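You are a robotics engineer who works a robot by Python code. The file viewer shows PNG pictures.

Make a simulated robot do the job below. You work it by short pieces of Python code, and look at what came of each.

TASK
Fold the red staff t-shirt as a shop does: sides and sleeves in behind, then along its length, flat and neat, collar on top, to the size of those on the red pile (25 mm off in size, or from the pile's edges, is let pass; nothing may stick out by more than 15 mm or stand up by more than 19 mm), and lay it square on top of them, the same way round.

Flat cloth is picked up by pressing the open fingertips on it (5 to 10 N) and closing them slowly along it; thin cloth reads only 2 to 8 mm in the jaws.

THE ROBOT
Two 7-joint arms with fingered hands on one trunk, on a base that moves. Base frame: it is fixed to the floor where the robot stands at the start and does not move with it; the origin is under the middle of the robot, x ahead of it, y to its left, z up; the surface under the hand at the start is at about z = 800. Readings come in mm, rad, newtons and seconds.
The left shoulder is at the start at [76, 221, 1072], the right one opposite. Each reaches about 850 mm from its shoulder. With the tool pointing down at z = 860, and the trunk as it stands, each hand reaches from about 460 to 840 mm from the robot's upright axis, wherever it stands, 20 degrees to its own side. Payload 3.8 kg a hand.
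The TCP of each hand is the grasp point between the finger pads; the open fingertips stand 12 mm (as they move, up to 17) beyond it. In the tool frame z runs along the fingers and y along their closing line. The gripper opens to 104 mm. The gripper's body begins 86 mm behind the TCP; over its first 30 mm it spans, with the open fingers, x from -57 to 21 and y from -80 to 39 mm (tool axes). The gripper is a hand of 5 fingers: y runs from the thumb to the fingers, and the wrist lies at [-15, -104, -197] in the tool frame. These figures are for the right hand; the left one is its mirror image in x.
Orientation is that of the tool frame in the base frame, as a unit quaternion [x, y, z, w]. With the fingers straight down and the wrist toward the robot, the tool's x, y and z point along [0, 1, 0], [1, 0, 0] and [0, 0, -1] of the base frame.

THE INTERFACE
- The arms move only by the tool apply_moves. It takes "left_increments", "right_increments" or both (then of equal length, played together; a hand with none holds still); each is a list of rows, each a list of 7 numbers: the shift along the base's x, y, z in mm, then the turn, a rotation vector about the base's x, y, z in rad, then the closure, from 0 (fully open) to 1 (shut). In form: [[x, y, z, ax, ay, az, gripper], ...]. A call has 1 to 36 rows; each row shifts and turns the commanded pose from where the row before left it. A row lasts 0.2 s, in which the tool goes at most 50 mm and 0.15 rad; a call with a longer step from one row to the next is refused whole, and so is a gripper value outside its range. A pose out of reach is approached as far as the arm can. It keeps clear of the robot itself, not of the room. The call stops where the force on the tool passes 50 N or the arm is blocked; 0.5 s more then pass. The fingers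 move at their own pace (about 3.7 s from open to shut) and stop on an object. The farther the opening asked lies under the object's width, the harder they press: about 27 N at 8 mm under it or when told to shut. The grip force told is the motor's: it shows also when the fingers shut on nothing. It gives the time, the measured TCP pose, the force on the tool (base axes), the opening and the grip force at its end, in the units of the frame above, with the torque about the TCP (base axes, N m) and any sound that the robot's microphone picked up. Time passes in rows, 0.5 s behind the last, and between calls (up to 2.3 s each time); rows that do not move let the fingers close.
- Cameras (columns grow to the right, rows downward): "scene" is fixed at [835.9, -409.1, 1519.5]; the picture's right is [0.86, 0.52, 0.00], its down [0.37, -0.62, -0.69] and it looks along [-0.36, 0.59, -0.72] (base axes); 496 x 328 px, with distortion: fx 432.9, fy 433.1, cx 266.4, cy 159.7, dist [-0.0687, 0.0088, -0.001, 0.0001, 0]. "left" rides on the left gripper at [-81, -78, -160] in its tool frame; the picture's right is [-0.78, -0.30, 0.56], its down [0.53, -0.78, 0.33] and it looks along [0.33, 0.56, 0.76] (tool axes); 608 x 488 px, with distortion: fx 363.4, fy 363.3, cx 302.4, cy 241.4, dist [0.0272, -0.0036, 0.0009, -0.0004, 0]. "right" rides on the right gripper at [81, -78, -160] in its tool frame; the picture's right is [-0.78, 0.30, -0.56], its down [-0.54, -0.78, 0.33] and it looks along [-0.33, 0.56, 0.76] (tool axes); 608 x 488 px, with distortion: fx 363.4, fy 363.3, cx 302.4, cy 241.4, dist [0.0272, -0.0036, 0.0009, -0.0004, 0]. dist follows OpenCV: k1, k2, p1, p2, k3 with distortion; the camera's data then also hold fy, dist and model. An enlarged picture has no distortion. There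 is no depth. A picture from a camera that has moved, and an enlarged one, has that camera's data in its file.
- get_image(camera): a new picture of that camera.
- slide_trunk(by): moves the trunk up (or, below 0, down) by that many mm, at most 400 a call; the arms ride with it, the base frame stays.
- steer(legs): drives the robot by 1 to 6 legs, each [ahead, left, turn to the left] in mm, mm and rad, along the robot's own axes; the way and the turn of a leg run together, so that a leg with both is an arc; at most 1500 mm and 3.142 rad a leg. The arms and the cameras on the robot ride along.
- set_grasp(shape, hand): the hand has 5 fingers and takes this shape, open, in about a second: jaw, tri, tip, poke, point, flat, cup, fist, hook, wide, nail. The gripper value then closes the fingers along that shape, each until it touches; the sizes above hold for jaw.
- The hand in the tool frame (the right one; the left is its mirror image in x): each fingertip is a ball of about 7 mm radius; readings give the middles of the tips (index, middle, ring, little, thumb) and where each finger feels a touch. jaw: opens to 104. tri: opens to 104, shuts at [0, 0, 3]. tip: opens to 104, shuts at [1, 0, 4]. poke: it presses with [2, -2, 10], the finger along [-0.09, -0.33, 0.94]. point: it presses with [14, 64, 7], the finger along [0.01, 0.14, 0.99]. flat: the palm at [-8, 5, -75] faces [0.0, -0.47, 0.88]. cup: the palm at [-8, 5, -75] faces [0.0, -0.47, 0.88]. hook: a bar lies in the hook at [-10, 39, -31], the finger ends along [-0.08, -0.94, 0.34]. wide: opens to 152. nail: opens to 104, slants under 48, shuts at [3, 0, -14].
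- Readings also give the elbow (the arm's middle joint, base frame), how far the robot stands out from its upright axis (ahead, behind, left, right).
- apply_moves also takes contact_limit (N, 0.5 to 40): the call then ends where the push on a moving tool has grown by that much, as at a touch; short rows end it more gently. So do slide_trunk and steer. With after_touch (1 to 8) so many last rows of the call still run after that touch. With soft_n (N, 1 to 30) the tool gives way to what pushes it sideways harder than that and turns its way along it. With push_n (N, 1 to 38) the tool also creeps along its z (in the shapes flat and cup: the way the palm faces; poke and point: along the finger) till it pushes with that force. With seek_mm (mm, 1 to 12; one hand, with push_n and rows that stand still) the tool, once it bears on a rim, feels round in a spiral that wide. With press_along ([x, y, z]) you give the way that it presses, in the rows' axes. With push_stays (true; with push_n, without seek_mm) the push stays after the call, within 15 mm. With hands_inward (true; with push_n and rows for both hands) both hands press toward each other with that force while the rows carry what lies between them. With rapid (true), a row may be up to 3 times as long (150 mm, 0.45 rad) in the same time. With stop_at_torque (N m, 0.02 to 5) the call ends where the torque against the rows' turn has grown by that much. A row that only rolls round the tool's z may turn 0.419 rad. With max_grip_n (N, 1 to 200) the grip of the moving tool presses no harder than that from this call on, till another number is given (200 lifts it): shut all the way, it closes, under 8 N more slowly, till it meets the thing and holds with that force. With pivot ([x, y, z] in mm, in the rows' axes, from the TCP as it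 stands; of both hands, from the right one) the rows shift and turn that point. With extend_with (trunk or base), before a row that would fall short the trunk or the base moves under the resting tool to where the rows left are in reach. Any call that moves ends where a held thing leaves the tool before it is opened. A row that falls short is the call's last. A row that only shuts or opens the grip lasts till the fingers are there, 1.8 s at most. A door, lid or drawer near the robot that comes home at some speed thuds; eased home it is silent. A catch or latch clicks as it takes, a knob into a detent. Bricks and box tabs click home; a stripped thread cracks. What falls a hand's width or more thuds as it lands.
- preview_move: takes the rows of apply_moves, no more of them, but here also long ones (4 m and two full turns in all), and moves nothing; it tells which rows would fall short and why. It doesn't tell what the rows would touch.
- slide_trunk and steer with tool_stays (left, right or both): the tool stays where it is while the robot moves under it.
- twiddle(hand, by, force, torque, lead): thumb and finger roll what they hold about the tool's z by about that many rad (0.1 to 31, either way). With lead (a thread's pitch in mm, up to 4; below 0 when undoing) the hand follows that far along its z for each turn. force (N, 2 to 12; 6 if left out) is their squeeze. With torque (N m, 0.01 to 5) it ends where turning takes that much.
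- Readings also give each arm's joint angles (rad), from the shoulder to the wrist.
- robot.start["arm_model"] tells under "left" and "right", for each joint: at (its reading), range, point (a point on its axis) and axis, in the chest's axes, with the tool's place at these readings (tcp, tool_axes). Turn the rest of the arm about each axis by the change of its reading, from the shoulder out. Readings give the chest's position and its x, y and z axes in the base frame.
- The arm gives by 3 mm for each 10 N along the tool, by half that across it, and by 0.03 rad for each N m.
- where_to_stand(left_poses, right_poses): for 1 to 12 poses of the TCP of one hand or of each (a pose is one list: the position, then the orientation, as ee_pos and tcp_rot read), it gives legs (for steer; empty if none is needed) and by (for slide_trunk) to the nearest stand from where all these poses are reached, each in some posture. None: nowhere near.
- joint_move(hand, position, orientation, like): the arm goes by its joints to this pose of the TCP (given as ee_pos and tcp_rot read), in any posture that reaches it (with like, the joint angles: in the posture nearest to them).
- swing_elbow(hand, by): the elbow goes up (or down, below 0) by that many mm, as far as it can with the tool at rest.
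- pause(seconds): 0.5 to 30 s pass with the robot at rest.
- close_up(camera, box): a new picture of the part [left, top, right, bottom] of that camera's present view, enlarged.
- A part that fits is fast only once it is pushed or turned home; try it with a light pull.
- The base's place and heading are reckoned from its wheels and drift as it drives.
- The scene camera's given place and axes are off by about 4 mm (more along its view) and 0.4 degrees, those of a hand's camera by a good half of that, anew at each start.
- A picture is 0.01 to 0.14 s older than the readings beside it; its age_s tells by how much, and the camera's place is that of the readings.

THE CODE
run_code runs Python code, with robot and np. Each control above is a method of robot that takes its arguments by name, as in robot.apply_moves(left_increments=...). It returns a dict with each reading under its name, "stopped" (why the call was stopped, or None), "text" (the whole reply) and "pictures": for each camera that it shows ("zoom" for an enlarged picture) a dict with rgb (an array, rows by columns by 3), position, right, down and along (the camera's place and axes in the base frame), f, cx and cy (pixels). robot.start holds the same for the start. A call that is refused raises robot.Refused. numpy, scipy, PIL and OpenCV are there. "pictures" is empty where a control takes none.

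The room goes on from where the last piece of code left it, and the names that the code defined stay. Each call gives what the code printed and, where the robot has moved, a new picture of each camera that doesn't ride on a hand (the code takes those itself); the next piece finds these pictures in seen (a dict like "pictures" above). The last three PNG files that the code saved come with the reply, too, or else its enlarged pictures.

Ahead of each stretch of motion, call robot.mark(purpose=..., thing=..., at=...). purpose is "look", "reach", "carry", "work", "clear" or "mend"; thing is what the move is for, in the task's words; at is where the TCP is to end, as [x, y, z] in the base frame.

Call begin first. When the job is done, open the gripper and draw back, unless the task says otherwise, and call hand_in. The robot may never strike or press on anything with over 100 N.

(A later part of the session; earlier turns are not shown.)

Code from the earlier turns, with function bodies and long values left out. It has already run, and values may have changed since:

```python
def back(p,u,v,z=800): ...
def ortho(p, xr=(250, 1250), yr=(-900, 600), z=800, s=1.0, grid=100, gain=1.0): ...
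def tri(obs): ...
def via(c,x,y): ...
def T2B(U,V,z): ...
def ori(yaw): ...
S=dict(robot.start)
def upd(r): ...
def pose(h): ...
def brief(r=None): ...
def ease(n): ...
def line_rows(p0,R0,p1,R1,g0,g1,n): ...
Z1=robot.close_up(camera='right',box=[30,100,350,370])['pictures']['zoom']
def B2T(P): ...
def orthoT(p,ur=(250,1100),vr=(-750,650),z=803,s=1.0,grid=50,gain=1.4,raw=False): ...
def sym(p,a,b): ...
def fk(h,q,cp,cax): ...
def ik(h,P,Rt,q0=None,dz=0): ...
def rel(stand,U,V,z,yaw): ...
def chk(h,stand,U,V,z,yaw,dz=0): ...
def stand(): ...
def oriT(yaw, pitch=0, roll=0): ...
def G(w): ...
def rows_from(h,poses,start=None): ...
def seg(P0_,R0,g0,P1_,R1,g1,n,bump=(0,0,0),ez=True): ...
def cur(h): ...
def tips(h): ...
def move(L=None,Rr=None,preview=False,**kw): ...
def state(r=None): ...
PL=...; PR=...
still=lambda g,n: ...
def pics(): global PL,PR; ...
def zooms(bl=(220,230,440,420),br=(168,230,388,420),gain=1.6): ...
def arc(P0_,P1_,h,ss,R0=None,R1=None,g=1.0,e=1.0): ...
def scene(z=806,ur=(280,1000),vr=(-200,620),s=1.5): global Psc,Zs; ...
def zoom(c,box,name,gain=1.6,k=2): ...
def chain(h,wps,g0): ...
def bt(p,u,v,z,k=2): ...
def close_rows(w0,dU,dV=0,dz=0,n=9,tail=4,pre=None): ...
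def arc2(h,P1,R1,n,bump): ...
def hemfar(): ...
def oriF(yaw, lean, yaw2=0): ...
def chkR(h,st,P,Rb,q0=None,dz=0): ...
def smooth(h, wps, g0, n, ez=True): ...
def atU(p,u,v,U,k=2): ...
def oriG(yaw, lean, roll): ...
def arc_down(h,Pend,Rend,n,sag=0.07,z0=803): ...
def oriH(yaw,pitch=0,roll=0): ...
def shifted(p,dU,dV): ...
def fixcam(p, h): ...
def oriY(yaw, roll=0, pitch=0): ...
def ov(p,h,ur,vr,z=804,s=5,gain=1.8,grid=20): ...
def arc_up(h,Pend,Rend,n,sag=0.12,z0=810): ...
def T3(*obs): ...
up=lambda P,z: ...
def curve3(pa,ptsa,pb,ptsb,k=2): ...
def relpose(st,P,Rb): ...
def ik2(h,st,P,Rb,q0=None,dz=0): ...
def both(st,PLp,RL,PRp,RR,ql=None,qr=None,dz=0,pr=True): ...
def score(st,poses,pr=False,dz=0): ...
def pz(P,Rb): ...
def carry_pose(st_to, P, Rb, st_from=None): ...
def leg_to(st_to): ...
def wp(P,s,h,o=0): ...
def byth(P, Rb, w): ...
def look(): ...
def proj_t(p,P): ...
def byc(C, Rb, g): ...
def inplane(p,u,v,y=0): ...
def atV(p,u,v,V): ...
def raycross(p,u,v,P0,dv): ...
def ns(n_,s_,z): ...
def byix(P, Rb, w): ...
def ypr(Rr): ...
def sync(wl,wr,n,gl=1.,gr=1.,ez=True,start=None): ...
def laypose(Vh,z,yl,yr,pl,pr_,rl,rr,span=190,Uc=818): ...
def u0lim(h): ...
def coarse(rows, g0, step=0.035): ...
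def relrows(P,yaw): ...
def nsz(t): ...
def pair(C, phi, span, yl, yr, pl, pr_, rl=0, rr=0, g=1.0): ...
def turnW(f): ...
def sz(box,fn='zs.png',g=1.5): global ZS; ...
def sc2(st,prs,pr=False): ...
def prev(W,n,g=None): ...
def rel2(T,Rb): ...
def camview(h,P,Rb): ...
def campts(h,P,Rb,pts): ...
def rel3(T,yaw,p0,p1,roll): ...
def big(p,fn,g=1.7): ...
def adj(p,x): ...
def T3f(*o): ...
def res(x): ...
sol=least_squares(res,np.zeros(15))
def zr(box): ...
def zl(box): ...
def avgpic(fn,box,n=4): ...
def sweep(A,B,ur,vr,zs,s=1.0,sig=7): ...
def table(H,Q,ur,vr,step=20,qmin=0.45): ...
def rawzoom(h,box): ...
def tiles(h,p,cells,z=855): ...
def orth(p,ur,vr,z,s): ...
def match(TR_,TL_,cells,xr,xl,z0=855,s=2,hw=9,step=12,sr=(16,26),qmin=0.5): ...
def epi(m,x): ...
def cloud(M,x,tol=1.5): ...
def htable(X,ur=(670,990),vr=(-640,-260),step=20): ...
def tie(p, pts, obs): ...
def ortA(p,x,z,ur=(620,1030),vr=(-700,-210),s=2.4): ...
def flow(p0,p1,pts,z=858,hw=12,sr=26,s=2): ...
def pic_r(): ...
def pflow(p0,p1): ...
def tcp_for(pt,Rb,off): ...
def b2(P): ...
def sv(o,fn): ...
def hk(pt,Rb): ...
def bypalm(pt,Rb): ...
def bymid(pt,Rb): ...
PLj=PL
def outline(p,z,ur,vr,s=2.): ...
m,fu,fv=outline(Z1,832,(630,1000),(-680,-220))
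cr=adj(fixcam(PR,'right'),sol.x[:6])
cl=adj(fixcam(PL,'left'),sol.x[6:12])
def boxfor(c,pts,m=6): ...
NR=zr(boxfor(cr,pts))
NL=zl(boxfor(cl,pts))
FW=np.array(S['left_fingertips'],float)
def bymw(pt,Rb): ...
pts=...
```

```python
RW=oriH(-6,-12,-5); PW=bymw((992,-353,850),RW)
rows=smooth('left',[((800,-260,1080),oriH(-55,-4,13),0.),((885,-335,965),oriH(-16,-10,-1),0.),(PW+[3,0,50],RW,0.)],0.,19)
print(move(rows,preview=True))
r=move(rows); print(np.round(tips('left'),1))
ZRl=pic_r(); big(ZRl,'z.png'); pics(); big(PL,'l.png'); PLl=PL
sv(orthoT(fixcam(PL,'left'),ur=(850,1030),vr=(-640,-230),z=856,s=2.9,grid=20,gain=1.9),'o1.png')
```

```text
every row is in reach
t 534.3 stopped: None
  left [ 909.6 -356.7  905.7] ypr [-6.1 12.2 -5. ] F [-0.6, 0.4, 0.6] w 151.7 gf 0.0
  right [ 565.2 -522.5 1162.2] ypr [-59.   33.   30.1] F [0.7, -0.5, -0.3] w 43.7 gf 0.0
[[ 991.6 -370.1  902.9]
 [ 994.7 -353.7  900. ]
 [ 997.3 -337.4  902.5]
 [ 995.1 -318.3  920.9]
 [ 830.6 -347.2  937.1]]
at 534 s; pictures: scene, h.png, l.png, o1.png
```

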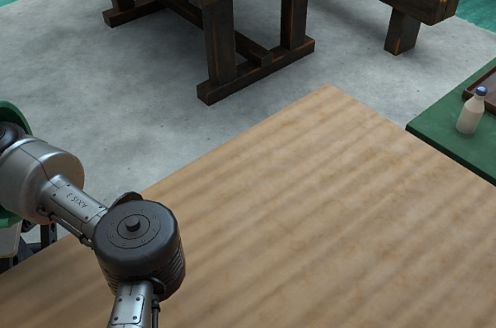

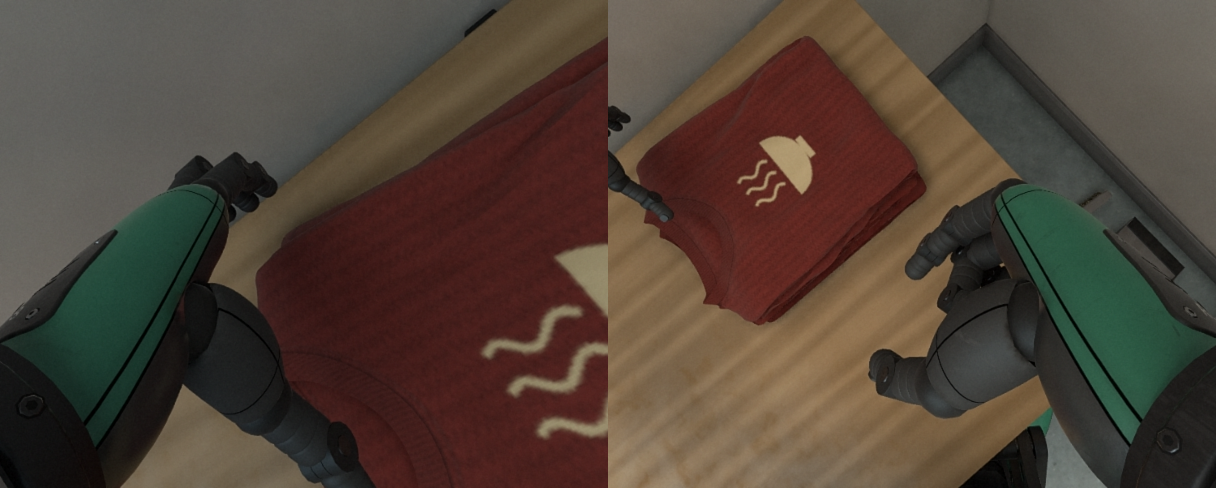

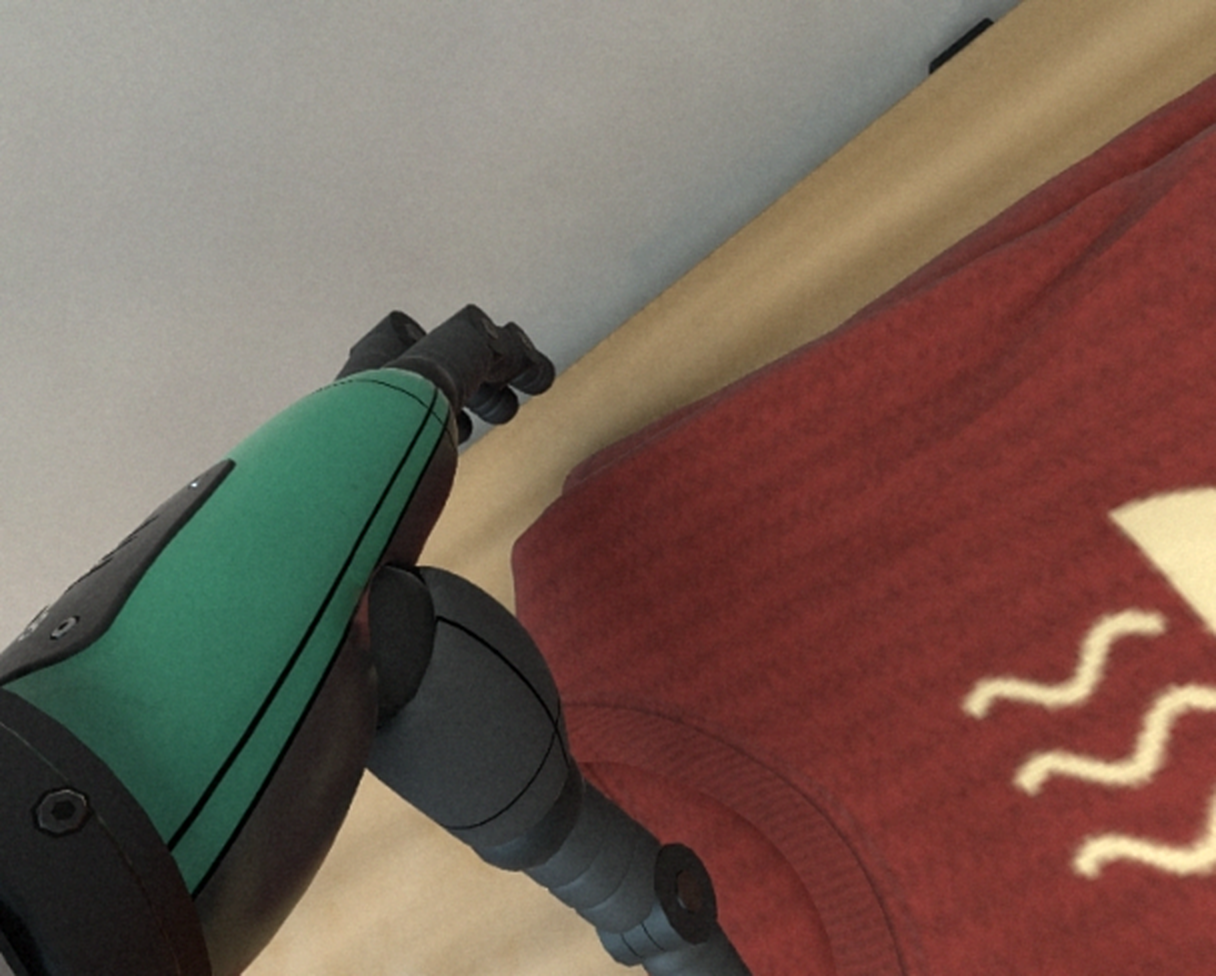

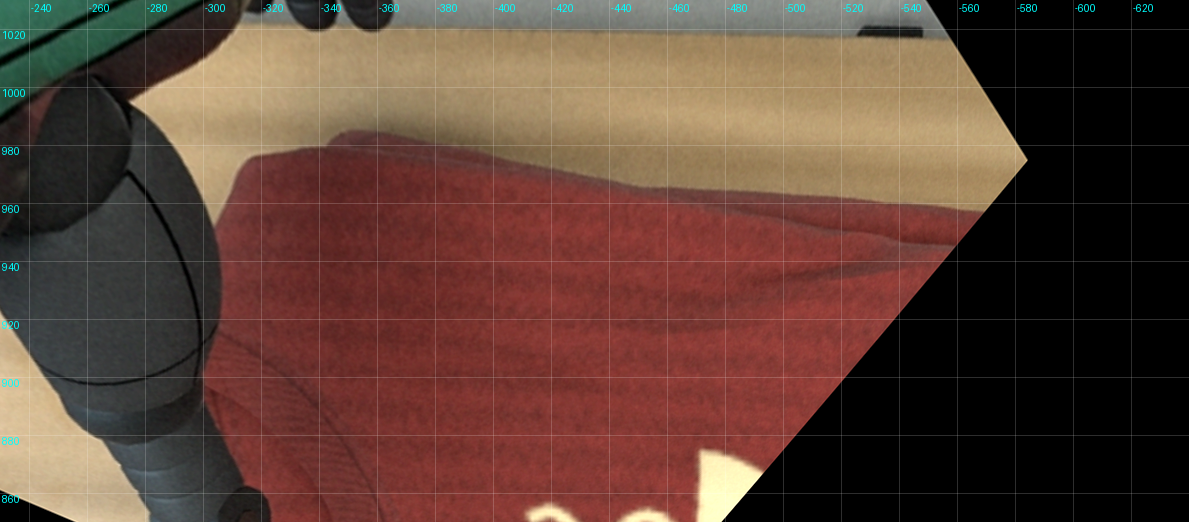

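```python
FA=rawzoom('left',[240,150,400,290]); big(FA,'zl.png',2.8)
FB=rawzoom('left',[400,20,608,190]); big(FB,'z1.png',2.6)
print(np.round(B2T(FA['position']),1))
cr=adj(fixcam(PR,'right'),sol.x[:6])
FC=zr(boxfor(cr,[(950,-300,858),(1000,-300,830),(950,-450,858),(1000,-450,830)])); big(FC,'zr.png',2.0)
```

```text
[ 861.4 -418.8 1084.3]
at 534 s; pictures: zl.png, z1.png, zr.png
```

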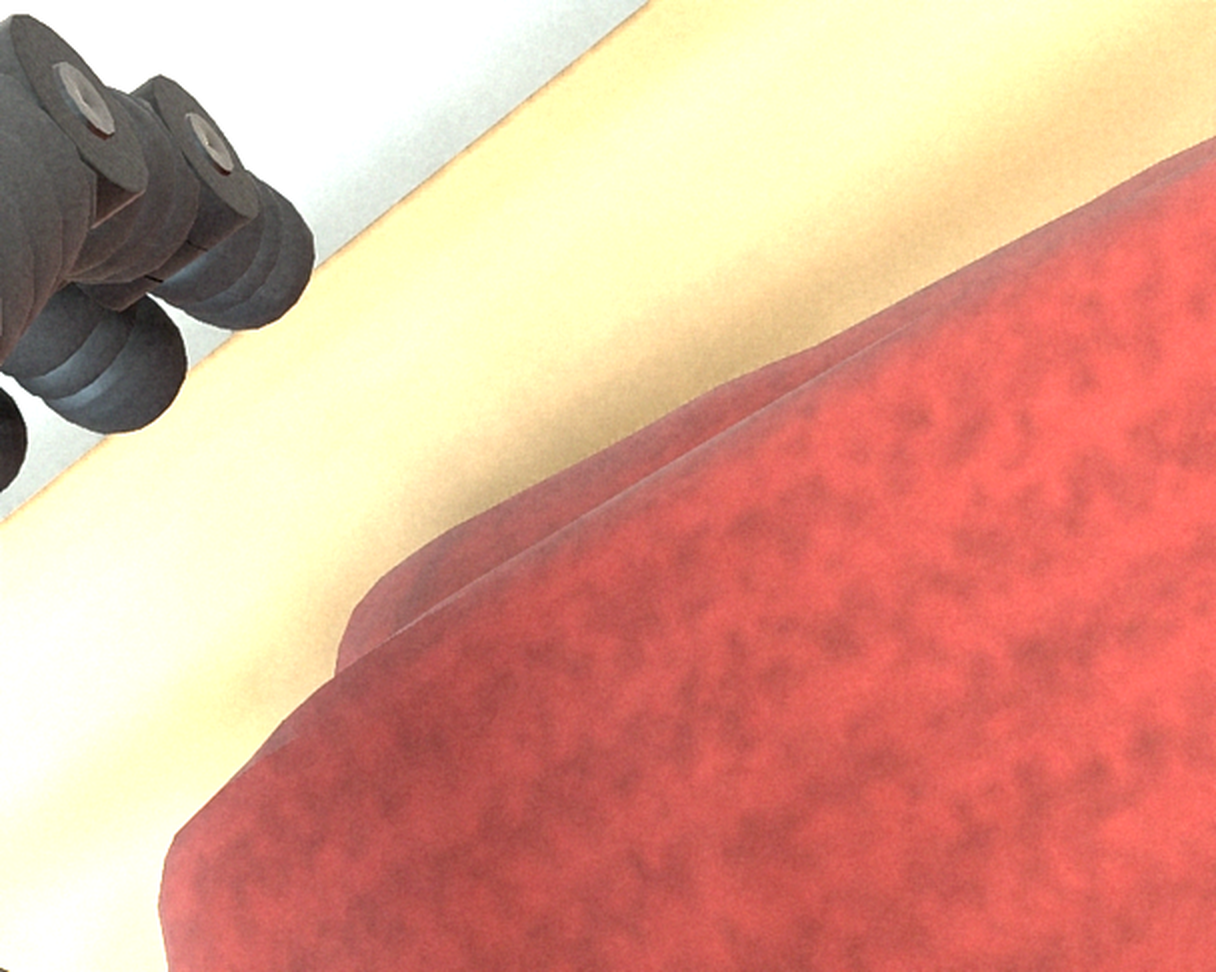

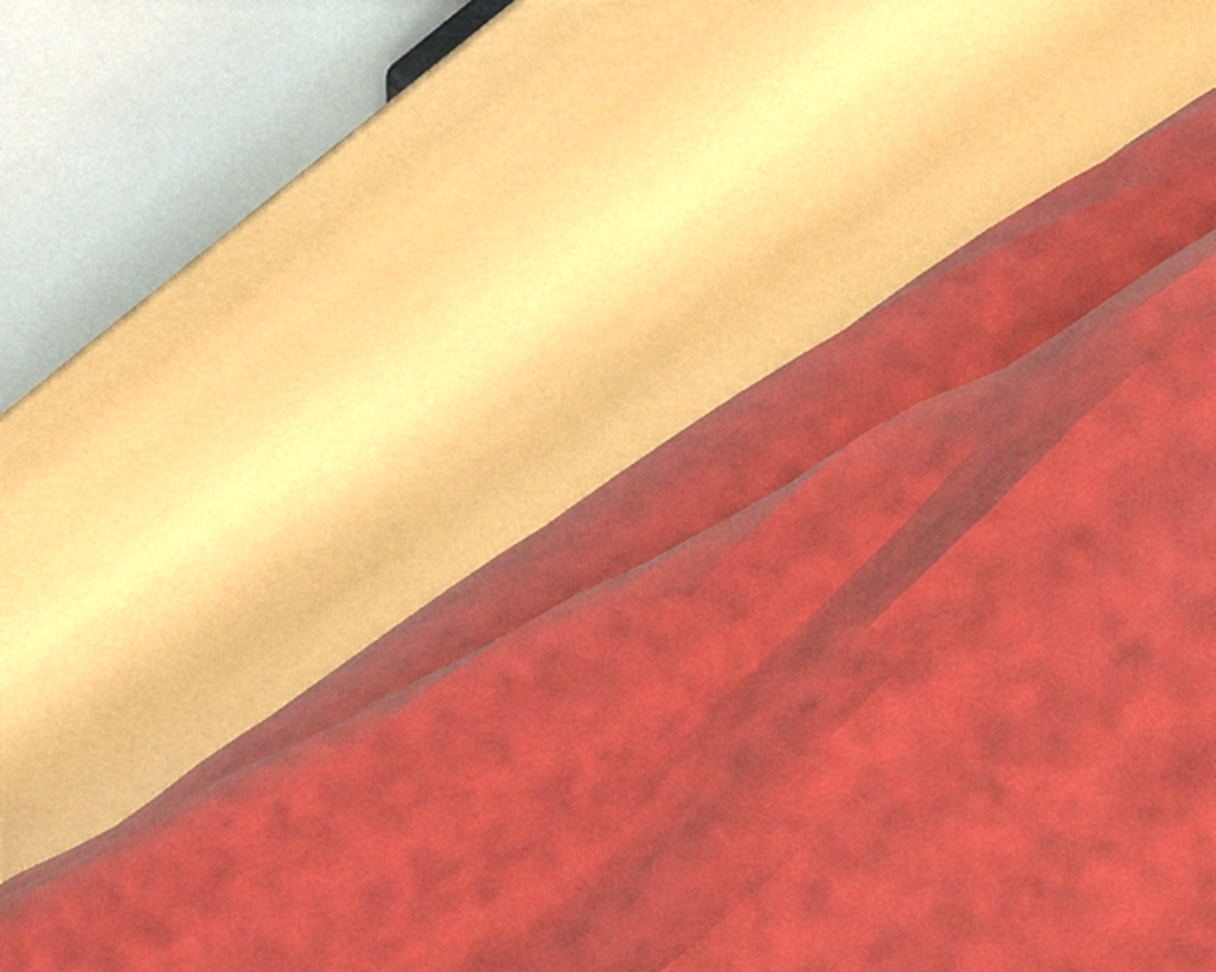

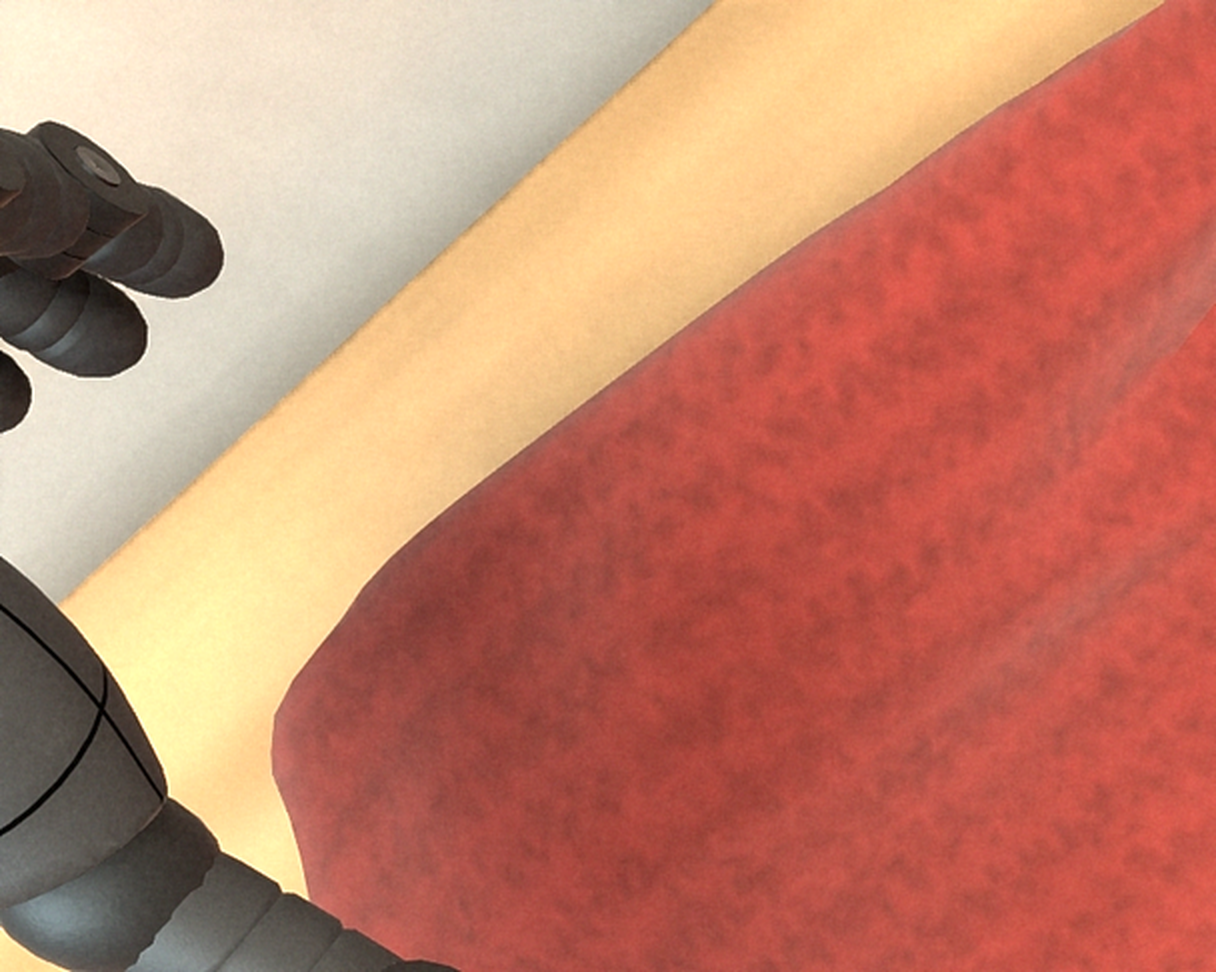

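```python
sv(orthoT(robot.start['pictures']['scene'],ur=(250,1100),vr=(-500,650),z=801,s=1.0,grid=50,gain=1.3),'o_scene.png')
q0=np.array(S['left_joint angles'])
def camof(P,Rb): return P+B2T(Rb.apply([-81,-78,-160]))
def fakecam(P,Rb):
    c=dict(PL); c['position']=T2B(*camof(P,Rb))
    for k,v in (('right',[-0.78,-0.30,0.56]),('down',[0.53,-0.78,0.33]),('along',[0.33,0.56,0.76])): c[k]=Rb.apply(np.array(v)/np.linalg.norm(v))
    return c
for P,ypr in [((940,-350,940),(-10,-25,-10)),((940,-350,950),(-15,-22,-20)),((930,-350,960),(-25,-22,-25)),((925,-370,950),(-30,-20,-30)),((945,-320,940),(-15,-25,-20))]:
    P=np.array(P,float); Rb=oriH(*ypr); s=ik2('left',stand(),P,Rb,q0=q0); c=fakecam(P,Rb)
    print(P,ypr,'cam',np.round(camof(P,Rb)),'e %.1f m %.2f j%d'%(s['e'],s['m'],s['j']),'tips',np.round(P+B2T(Rb.apply([11,100,-13]))),np.round([np.ravel(proj_t(c,x)) for x in [(975,-315,850),(990,-350,836),(970,-460,845),(950,-620,850)]]).tolist())
```

```text
[ 940. -350.  940.] (-10, -25, -10) cam [ 933. -402. 1129.] e 0.0 m 0.44 j6 tips [1036. -354.  908.] [[275.0, 283.0], [302.0, 242.0], [428.0, 173.0], [659.0, 32.0]]
[ 940. -350.  950.] (-15, -22, -20) cam [ 929. -369. 1144.] e 0.0 m 0.51 j6 tips [1036. -361.  920.] [[262.0, 297.0], [288.0, 258.0], [406.0, 196.0], [584.0, 90.0]]
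[ 930. -350.  960.] (-25, -22, -25) cam [ 923. -353. 1155.] e 0.0 m 0.47 j6 tips [1023. -376.  929.] [[245.0, 301.0], [265.0, 261.0], [368.0, 188.0], [507.0, 80.0]]
[ 925. -370.  950.] (-30, -20, -30) cam [ 919. -355. 1145.] e 0.0 m 0.51 j6 tips [1016. -404.  921.] [[210.0, 327.0], [231.0, 283.0], [334.0, 204.0], [462.0, 97.0]]
[ 945. -320.  940.] (-15, -25, -20) cam [ 944. -342. 1134.] e 0.0 m 0.47 j6 tips [1040. -330.  905.] [[290.0, 273.0], [315.0, 233.0], [440.0, 167.0], [630.0, 54.0]]
at 534 s; pictures: o_scene.png
```

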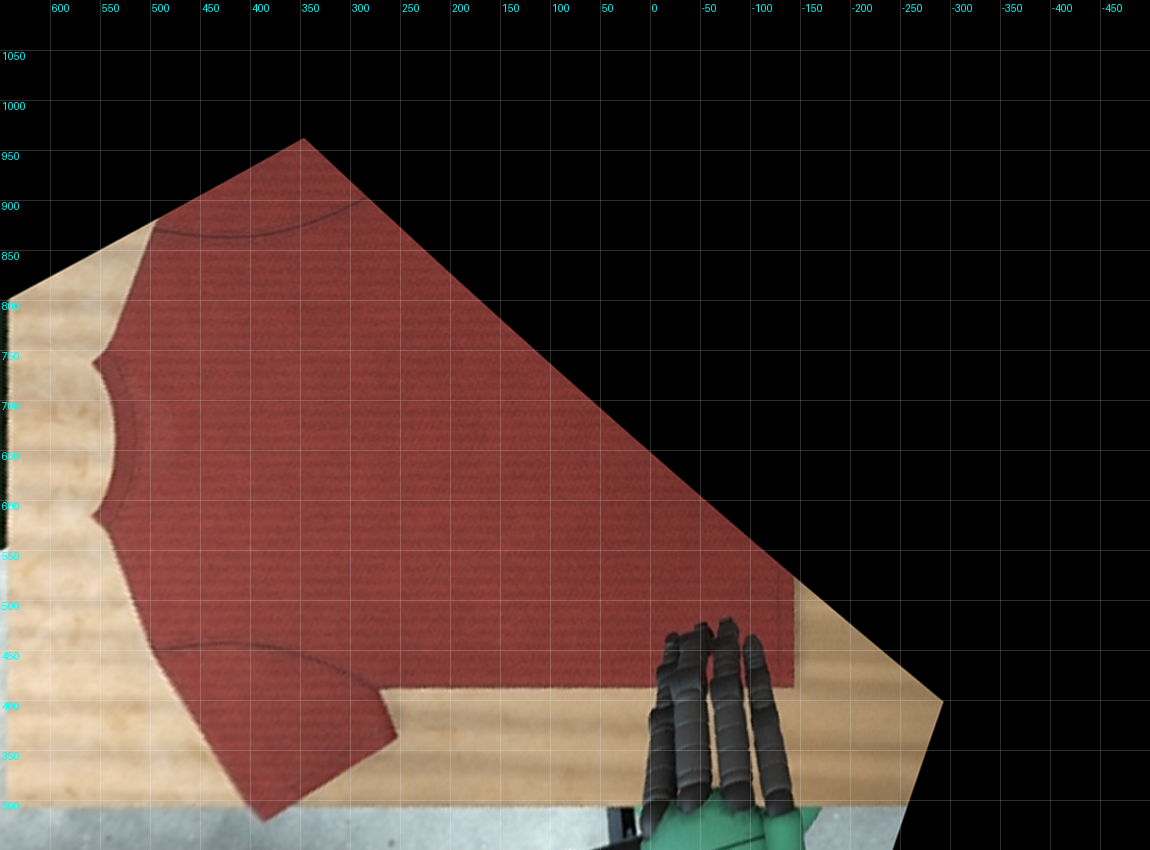

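```python
PV,RV=np.array((931,-350,948.)),oriH(-15,-22,-20)
robot.mark(purpose='look',thing='far hem corner of the red staff t-shirt',at=b2(PV))
rows=smooth('left',[(PV,RV,0.)],0.,6); print(move(rows,preview=True))
r=move(rows); print(np.round(tips('left'),1))
pics(); big(PL,'l.png',2.0); PLm=PL
cm=fixcam(PL,'left')
FA2=rawzoom('left',boxfor(cm,[(950,-300,858),(1005,-300,830),(950,-440,858),(1005,-440,830)])); big(FA2,'zl.png',2.4)
sv(orthoT(cm,ur=(850,1030),vr=(-660,-250),z=845,s=2.9,grid=20,gain=1.9),'o1.png')
print(np.round(B2T(cm['position']),1))
```

```text
every row is in reach
t 535.9 stopped: None
  left [ 930.3 -350.1  948.1] ypr [-15.   22.1 -20.1] F [-0.6, 0.8, 0.1] w 151.7 gf 0.1
  right [ 564.9 -522.6 1162.2] ypr [-59.   33.   30.1] F [0.6, -0.5, -0.1] w 43.7 gf 0.1
[[1008.9 -371.7  931.6]
 [1012.1 -356.7  924.6]
 [1016.  -340.5  922.8]
 [1018.9 -317.9  936.6]
 [ 860.7 -326.7  992. ]]
[ 919.9 -369.2 1141.9]
at 536 s; pictures: scene, l.png, zl.png, o1.png
```

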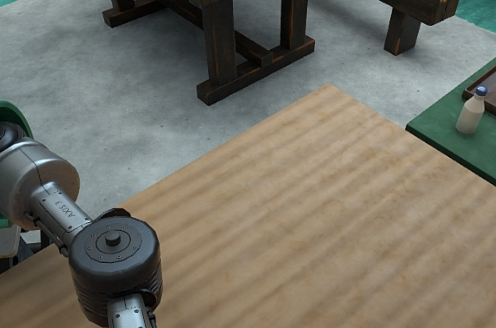

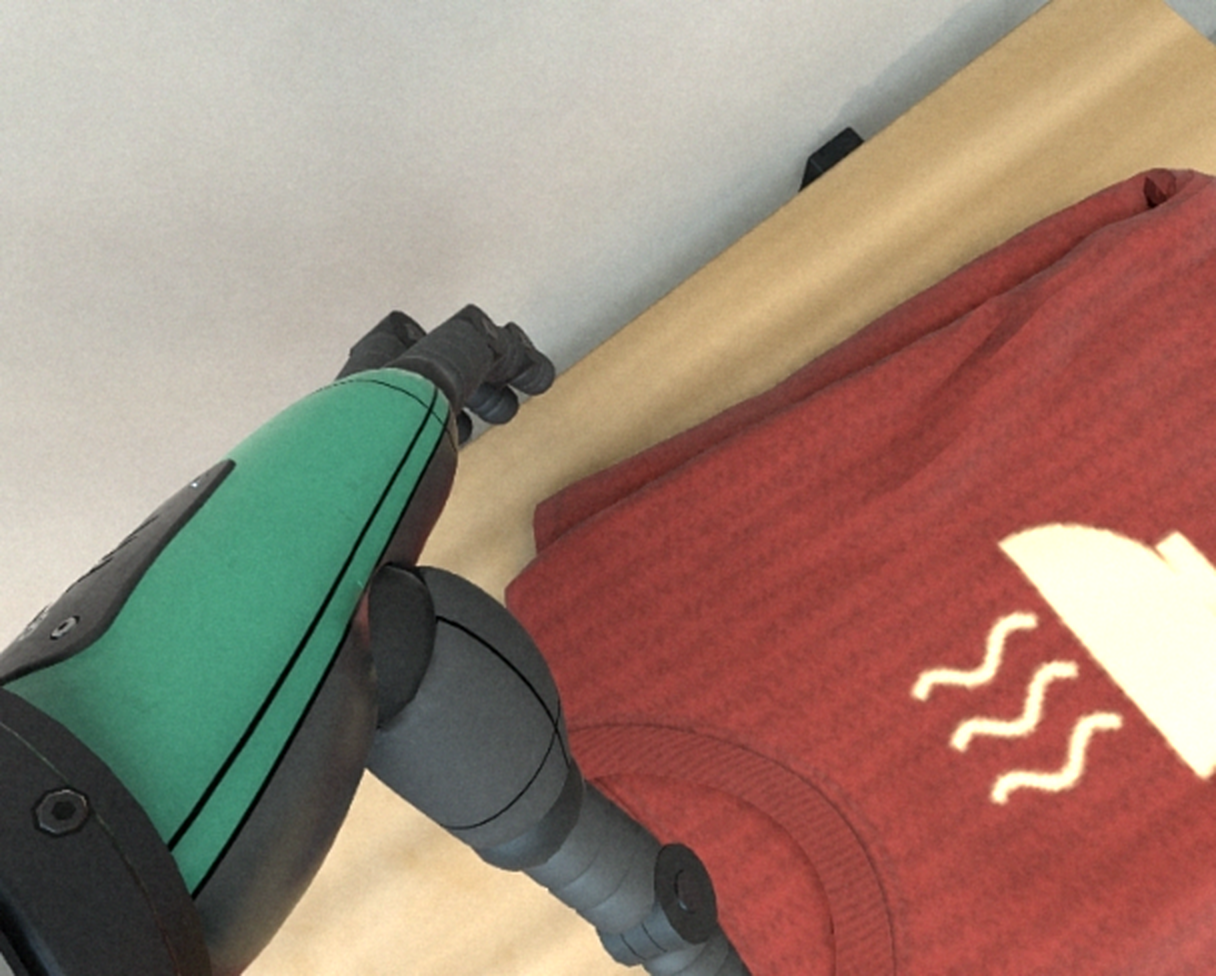

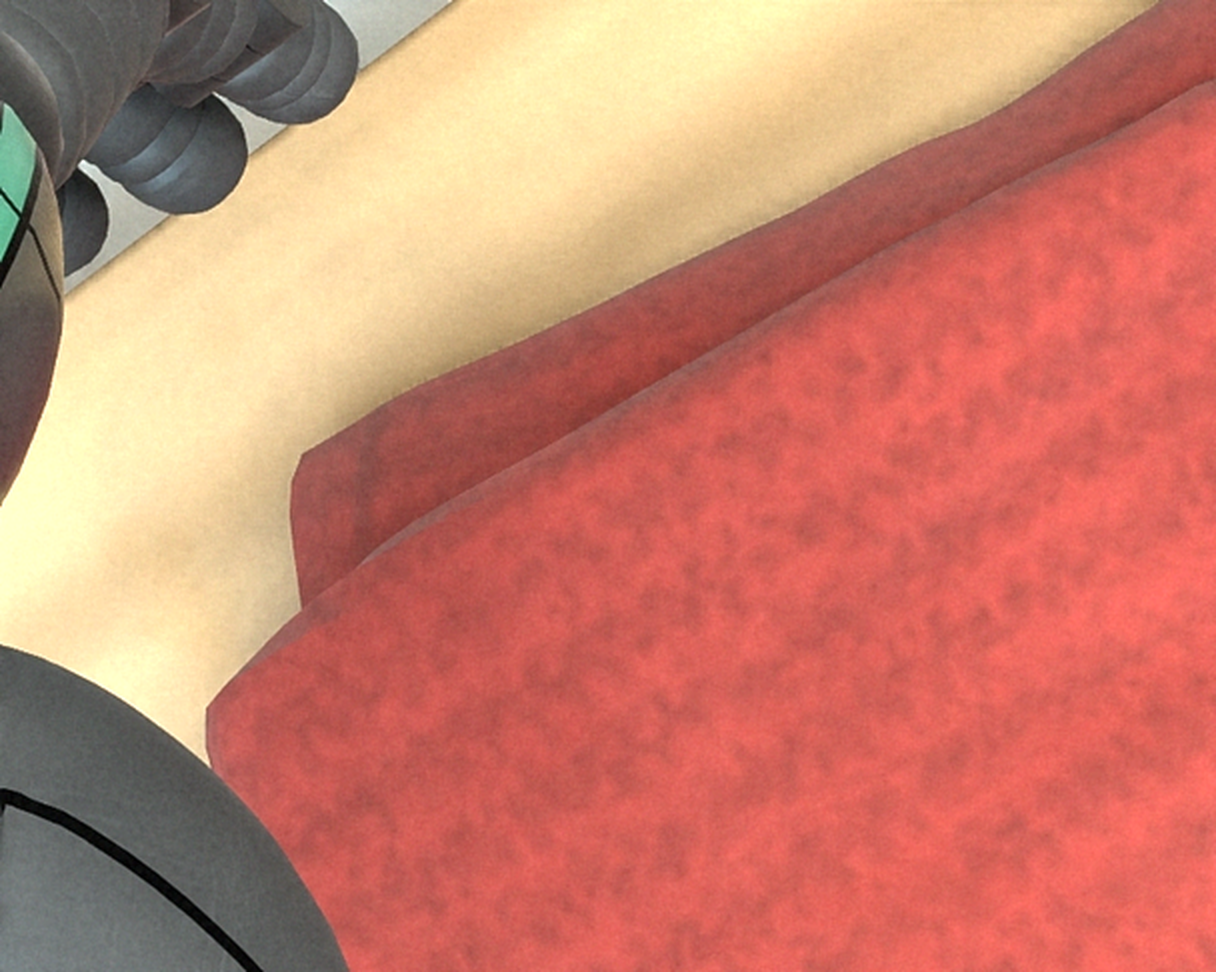

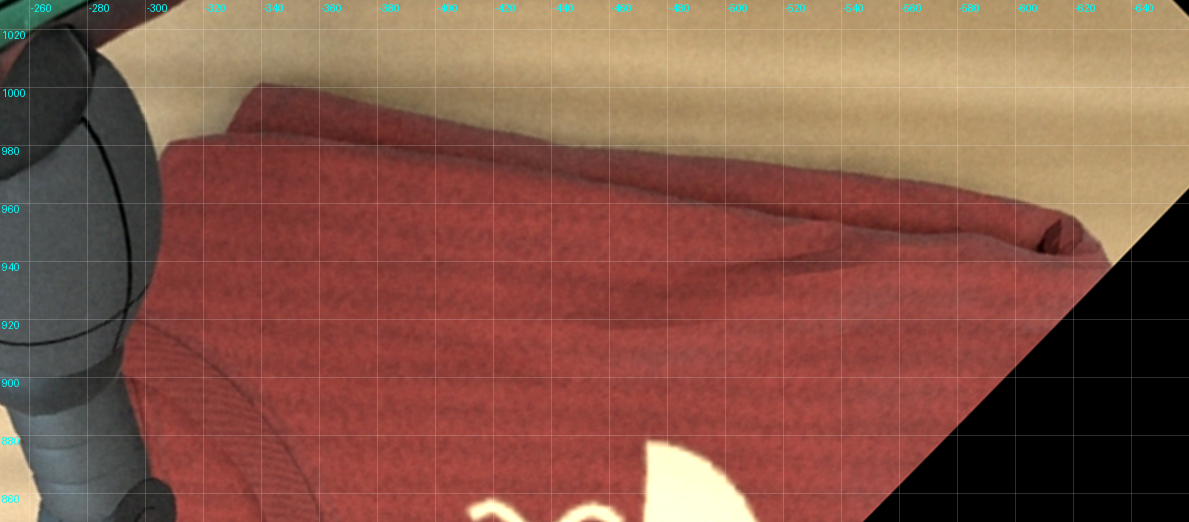

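```python
q0=np.array(S['left_joint angles'])
LOWP=[[0,-20,2],[0,-60,-60],[0,-80,-100],[57,0,-100],[-21,-60,-100],[15,-104,-197],[-81,-78,-160]]
for P,ypr in [((945,-255,850),(-68,55,0)),((968,-320,838),(-68,55,0)),((968,-320,838),(-60,55,0)),((968,-320,838),(-75,55,0)),((968,-320,838),(-68,65,0)),((875,-343,852),(-75,55,0)),((875,-343,852),(-90,55,0))]:
    P=np.array(P,float); Rb=oriH(*ypr); s=ik2('left',stand(),P,Rb,q0=q0)
    print(P,ypr,'e %.1f m %.2f j%d'%(s['e'],s['m'],s['j']),np.round(s['q'],2),'elbow z',round(s['elbow'][2]))
    print('   ',np.round([P+B2T(Rb.apply(f)) for f in LOWP]).astype(int).tolist())
rows=smooth('left',[((925,-290,960),oriH(-35,5,-10),0.),((930,-245,910),oriH(-58,38,-2),G(40)),((945,-250,856),oriH(-68,55,0),G(30))],0.,20)
print(move(rows,preview=True))
print(move([rows[k] for k in (3,6,9,12,15,19)]+[((968,-320,838),oriH(-68,55,0),.7),((875,-343,852),oriH(-80,55,0),.7)],preview=True))
```

```text
[ 945. -255.  850.] (-68, 55, 0) e 0.0 m 0.53 j5 [ 0.58  0.84  0.11  1.    2.33 -1.07 -1.59] elbow z 900
    [[941, -246, 832], [914, -178, 835], [897, -137, 842], [967, -158, 907], [882, -155, 858], [876, -44, 878], [804, -122, 878]]
[ 968. -320.  838.] (-68, 55, 0) e 0.0 m 0.77 j5 [ 0.8   0.66  0.11  0.84  2.09 -1.07 -1.6 ] elbow z 894
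    [[964, -311, 820], [937, -243, 823], [920, -202, 830], [990, -223, 895], [905, -220, 846], [899, -109, 866], [827, -187, 866]]
[ 968. -320.  838.] (-60, 55, 0) e 0.0 m 1.04 j4 [ 0.97  1.13 -0.99  1.08  0.31  0.66  0.98] elbow z 975
    [[963, -311, 820], [926, -248, 823], [904, -209, 830], [976, -221, 895], [892, -230, 846], [870, -121, 866], [810, -208, 866]]
[ 968. -320.  838.] (-75, 55, 0) e 0.0 m 0.47 j4 [ 1.04  0.67 -0.02  0.5   2.11 -1.29 -1.72] elbow z 935
    [[965, -311, 820], [946, -239, 823], [935, -197, 830], [1002, -226, 895], [918, -213, 846], [925, -103, 866], [844, -171, 866]]
[ 968. -320.  838.] (-68, 65, 0) e 0.0 m 0.64 j4 [ 1.03  0.92 -0.94  0.68  0.21  1.07  1.02] elbow z 948
    [[966, -314, 819], [938, -246, 809], [921, -205, 808], [987, -215, 880], [905, -220, 826], [899, -108, 827], [826, -185, 835]]
[ 875. -343.  852.] (-75, 55, 0) e 0.0 m 0.80 j5 [ 0.45  0.64  0.23  1.35  2.07 -1.03 -1.41] elbow z 853
    [[872, -334, 834], [853, -262, 837], [842, -220, 844], [909, -249, 909], [825, -236, 860], [832, -126, 880], [751, -194, 880]]
[ 875. -343.  852.] (-90, 55, 0) e 0.0 m 0.60 j5 [ 0.74  0.75 -0.05  0.97  2.27 -1.33 -1.56] elbow z 898
    [[875, -333, 834], [875, -259, 837], [875, -215, 844], [932, -261, 909], [854, -227, 860], [890, -122, 880], [794, -167, 880]]
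every row is in reach
every row is in reach
at 536 s; pictures: scene
```

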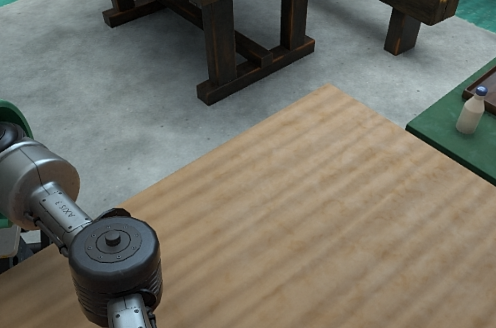

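```python
robot.mark(purpose='mend',thing='far flap at the hem of the red staff t-shirt (rolled open)',at=b2((955,-250,862)))
r=upd(robot.set_grasp(shape='tip',hand='left')); print(S['left_elbow'],S['left_grip_width'])
rows=smooth('left',[((928,-290,955),oriH(-35,5,-10),0.15),((942,-250,900),oriH(-58,36,-2),G(50))],0.,16)
r=move(rows); print('elbow',np.round(B2T(S['left_elbow'])),S['left_joint angles']); print(np.round(tips('left'),1))
pics(); big(PL,'l.png',2.0); PLn=PL
cn=fixcam(PL,'left'); print(np.round(B2T(cn['position']),1))
FA3=rawzoom('left',boxfor(cn,[(880,-270,830),(1005,-340,810),(880,-300,870),(1005,-340,870)])); big(FA3,'zl.png',2.6)
```

```text
[578.0, -293.9, 1092.8] 98.6
t 540.5 stopped: None
  left [ 942.4 -249.2  899.9] ypr [-57.8 -36.   -2.2] F [-0.3, 0.1, 0.4] w 46.3 gf 0.1
  right [ 565.1 -522.4 1162.2] ypr [-59.   33.   30.1] F [0.6, -0.4, -0.2] w 43.7 gf 0.0
elbow [ 555.   57. 1056.] [1.323, 1.494, -1.267, 1.377, 2.866, -0.553, -1.398]
[[ 955.4 -269.2  912.5]
 [ 934.6 -217.4  936.8]
 [ 945.1 -201.5  941.6]
 [ 952.6 -192.3  945.4]
 [ 929.6 -229.3  879.4]]
[ 795.2 -154.8  985.6]
at 540 s; pictures: scene, h.png, l.png, zl.png
```

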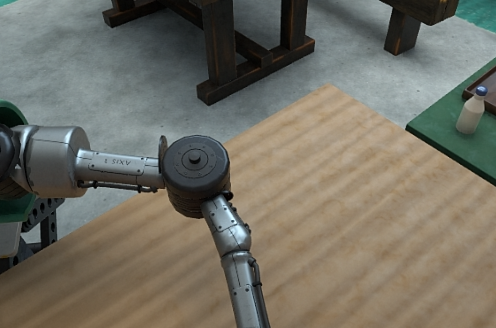

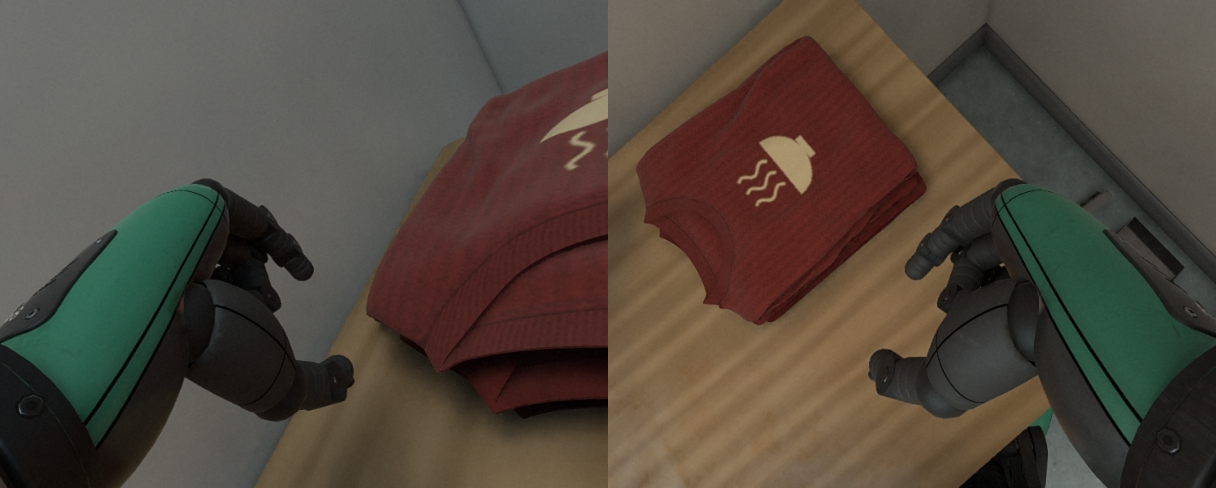

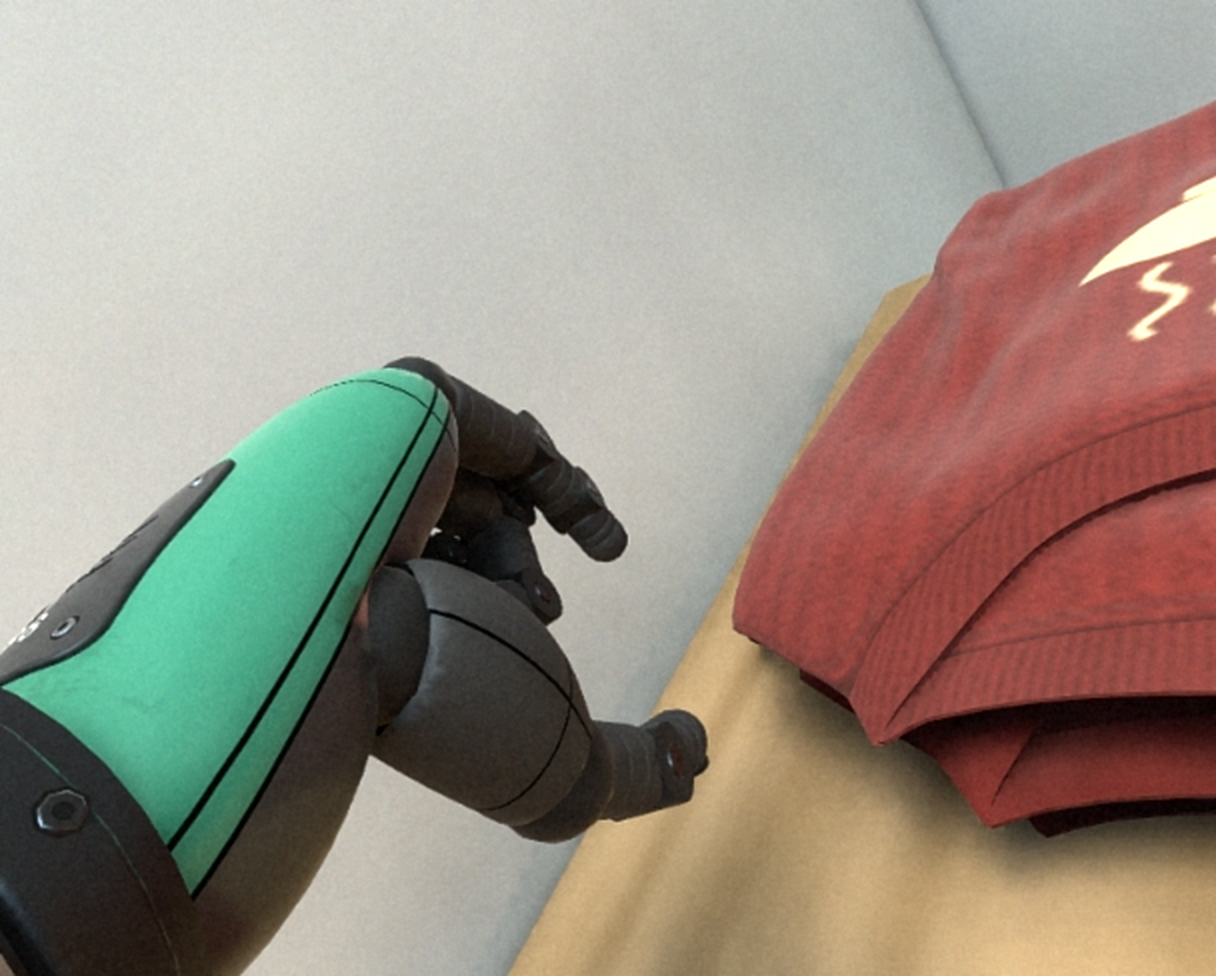

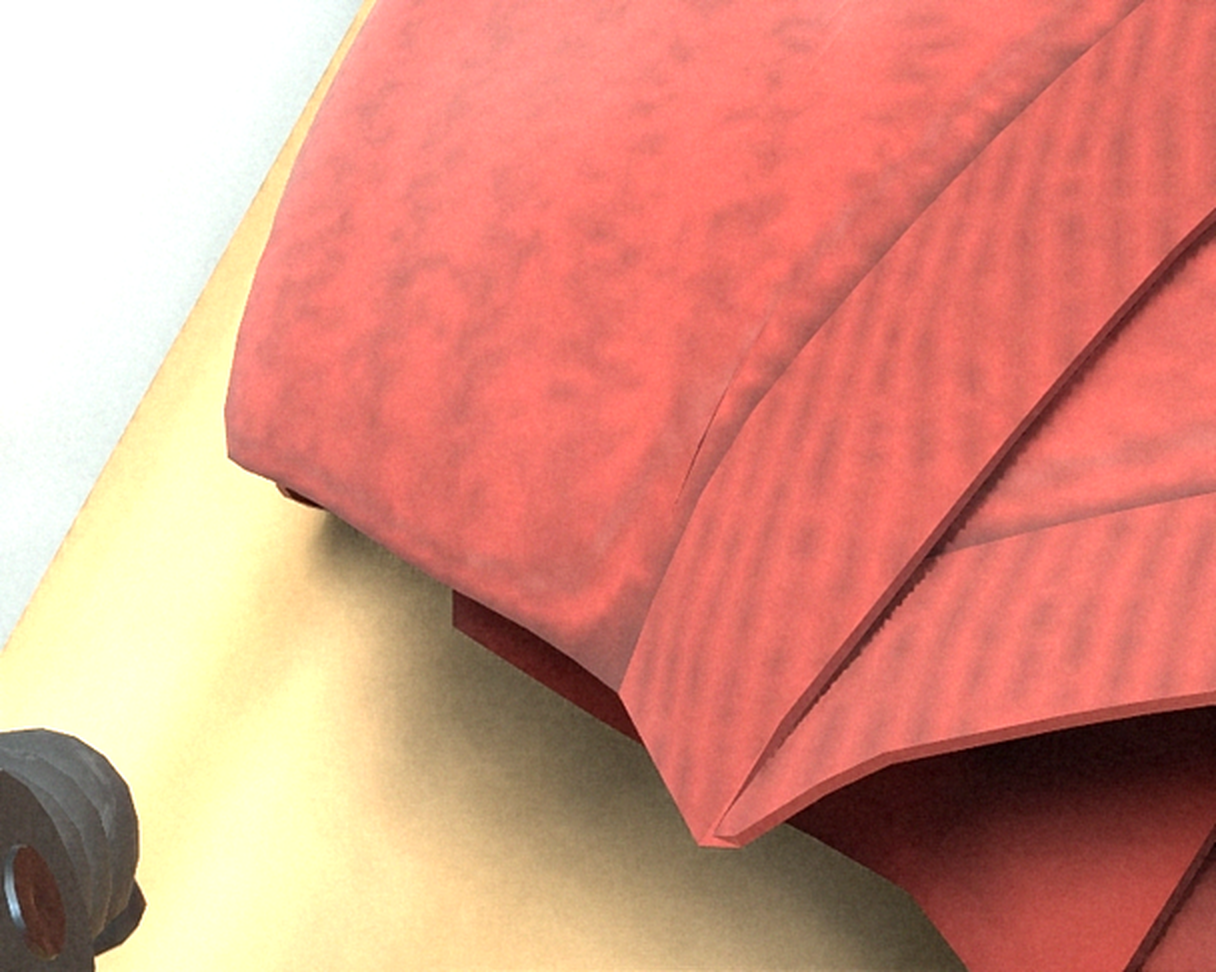

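```python
rows=smooth('left',[((955,-252,858),oriH(-62,55,0),G(34))],G(50),8)
print(move(rows,preview=True))
r=move(rows); print('elbow',np.round(B2T(S['left_elbow'])),S['left_joint angles']); print(np.round(tips('left'),1))
pics(); big(PL,'l.png',2.0); PLo=PL
co=fixcam(PL,'left'); print(np.round(B2T(co['position']),1))
FA4=rawzoom('left',boxfor(co,[(880,-270,815),(1005,-340,810),(880,-300,870),(1005,-340,870)])); big(FA4,'zl.png',2.6)
```

```text
every row is in reach
t 543.3 stopped: None
  left [ 954.9 -250.8  858.3] ypr [-62.5 -54.9   0.4] F [-0.1, 0.3, 0.6] w 33.7 gf 0.1
  right [ 564.9 -522.5 1162.2] ypr [-59.   33.   30.1] F [0.7, -0.2, -0.3] w 43.7 gf 0.0
elbow [545.  17. 934.] [0.463, 1.042, -0.122, 1.122, 2.759, -0.812, -1.744]
[[ 962.8 -266.   875.5]
 [ 943.2 -211.   882.2]
 [ 954.5 -195.2  884.9]
 [ 961.4 -185.   886.8]
 [ 949.3 -239.8  836. ]]
[ 801.6 -134.2  885.9]
at 543 s; pictures: scene, h.png, l.png, zl.png
```

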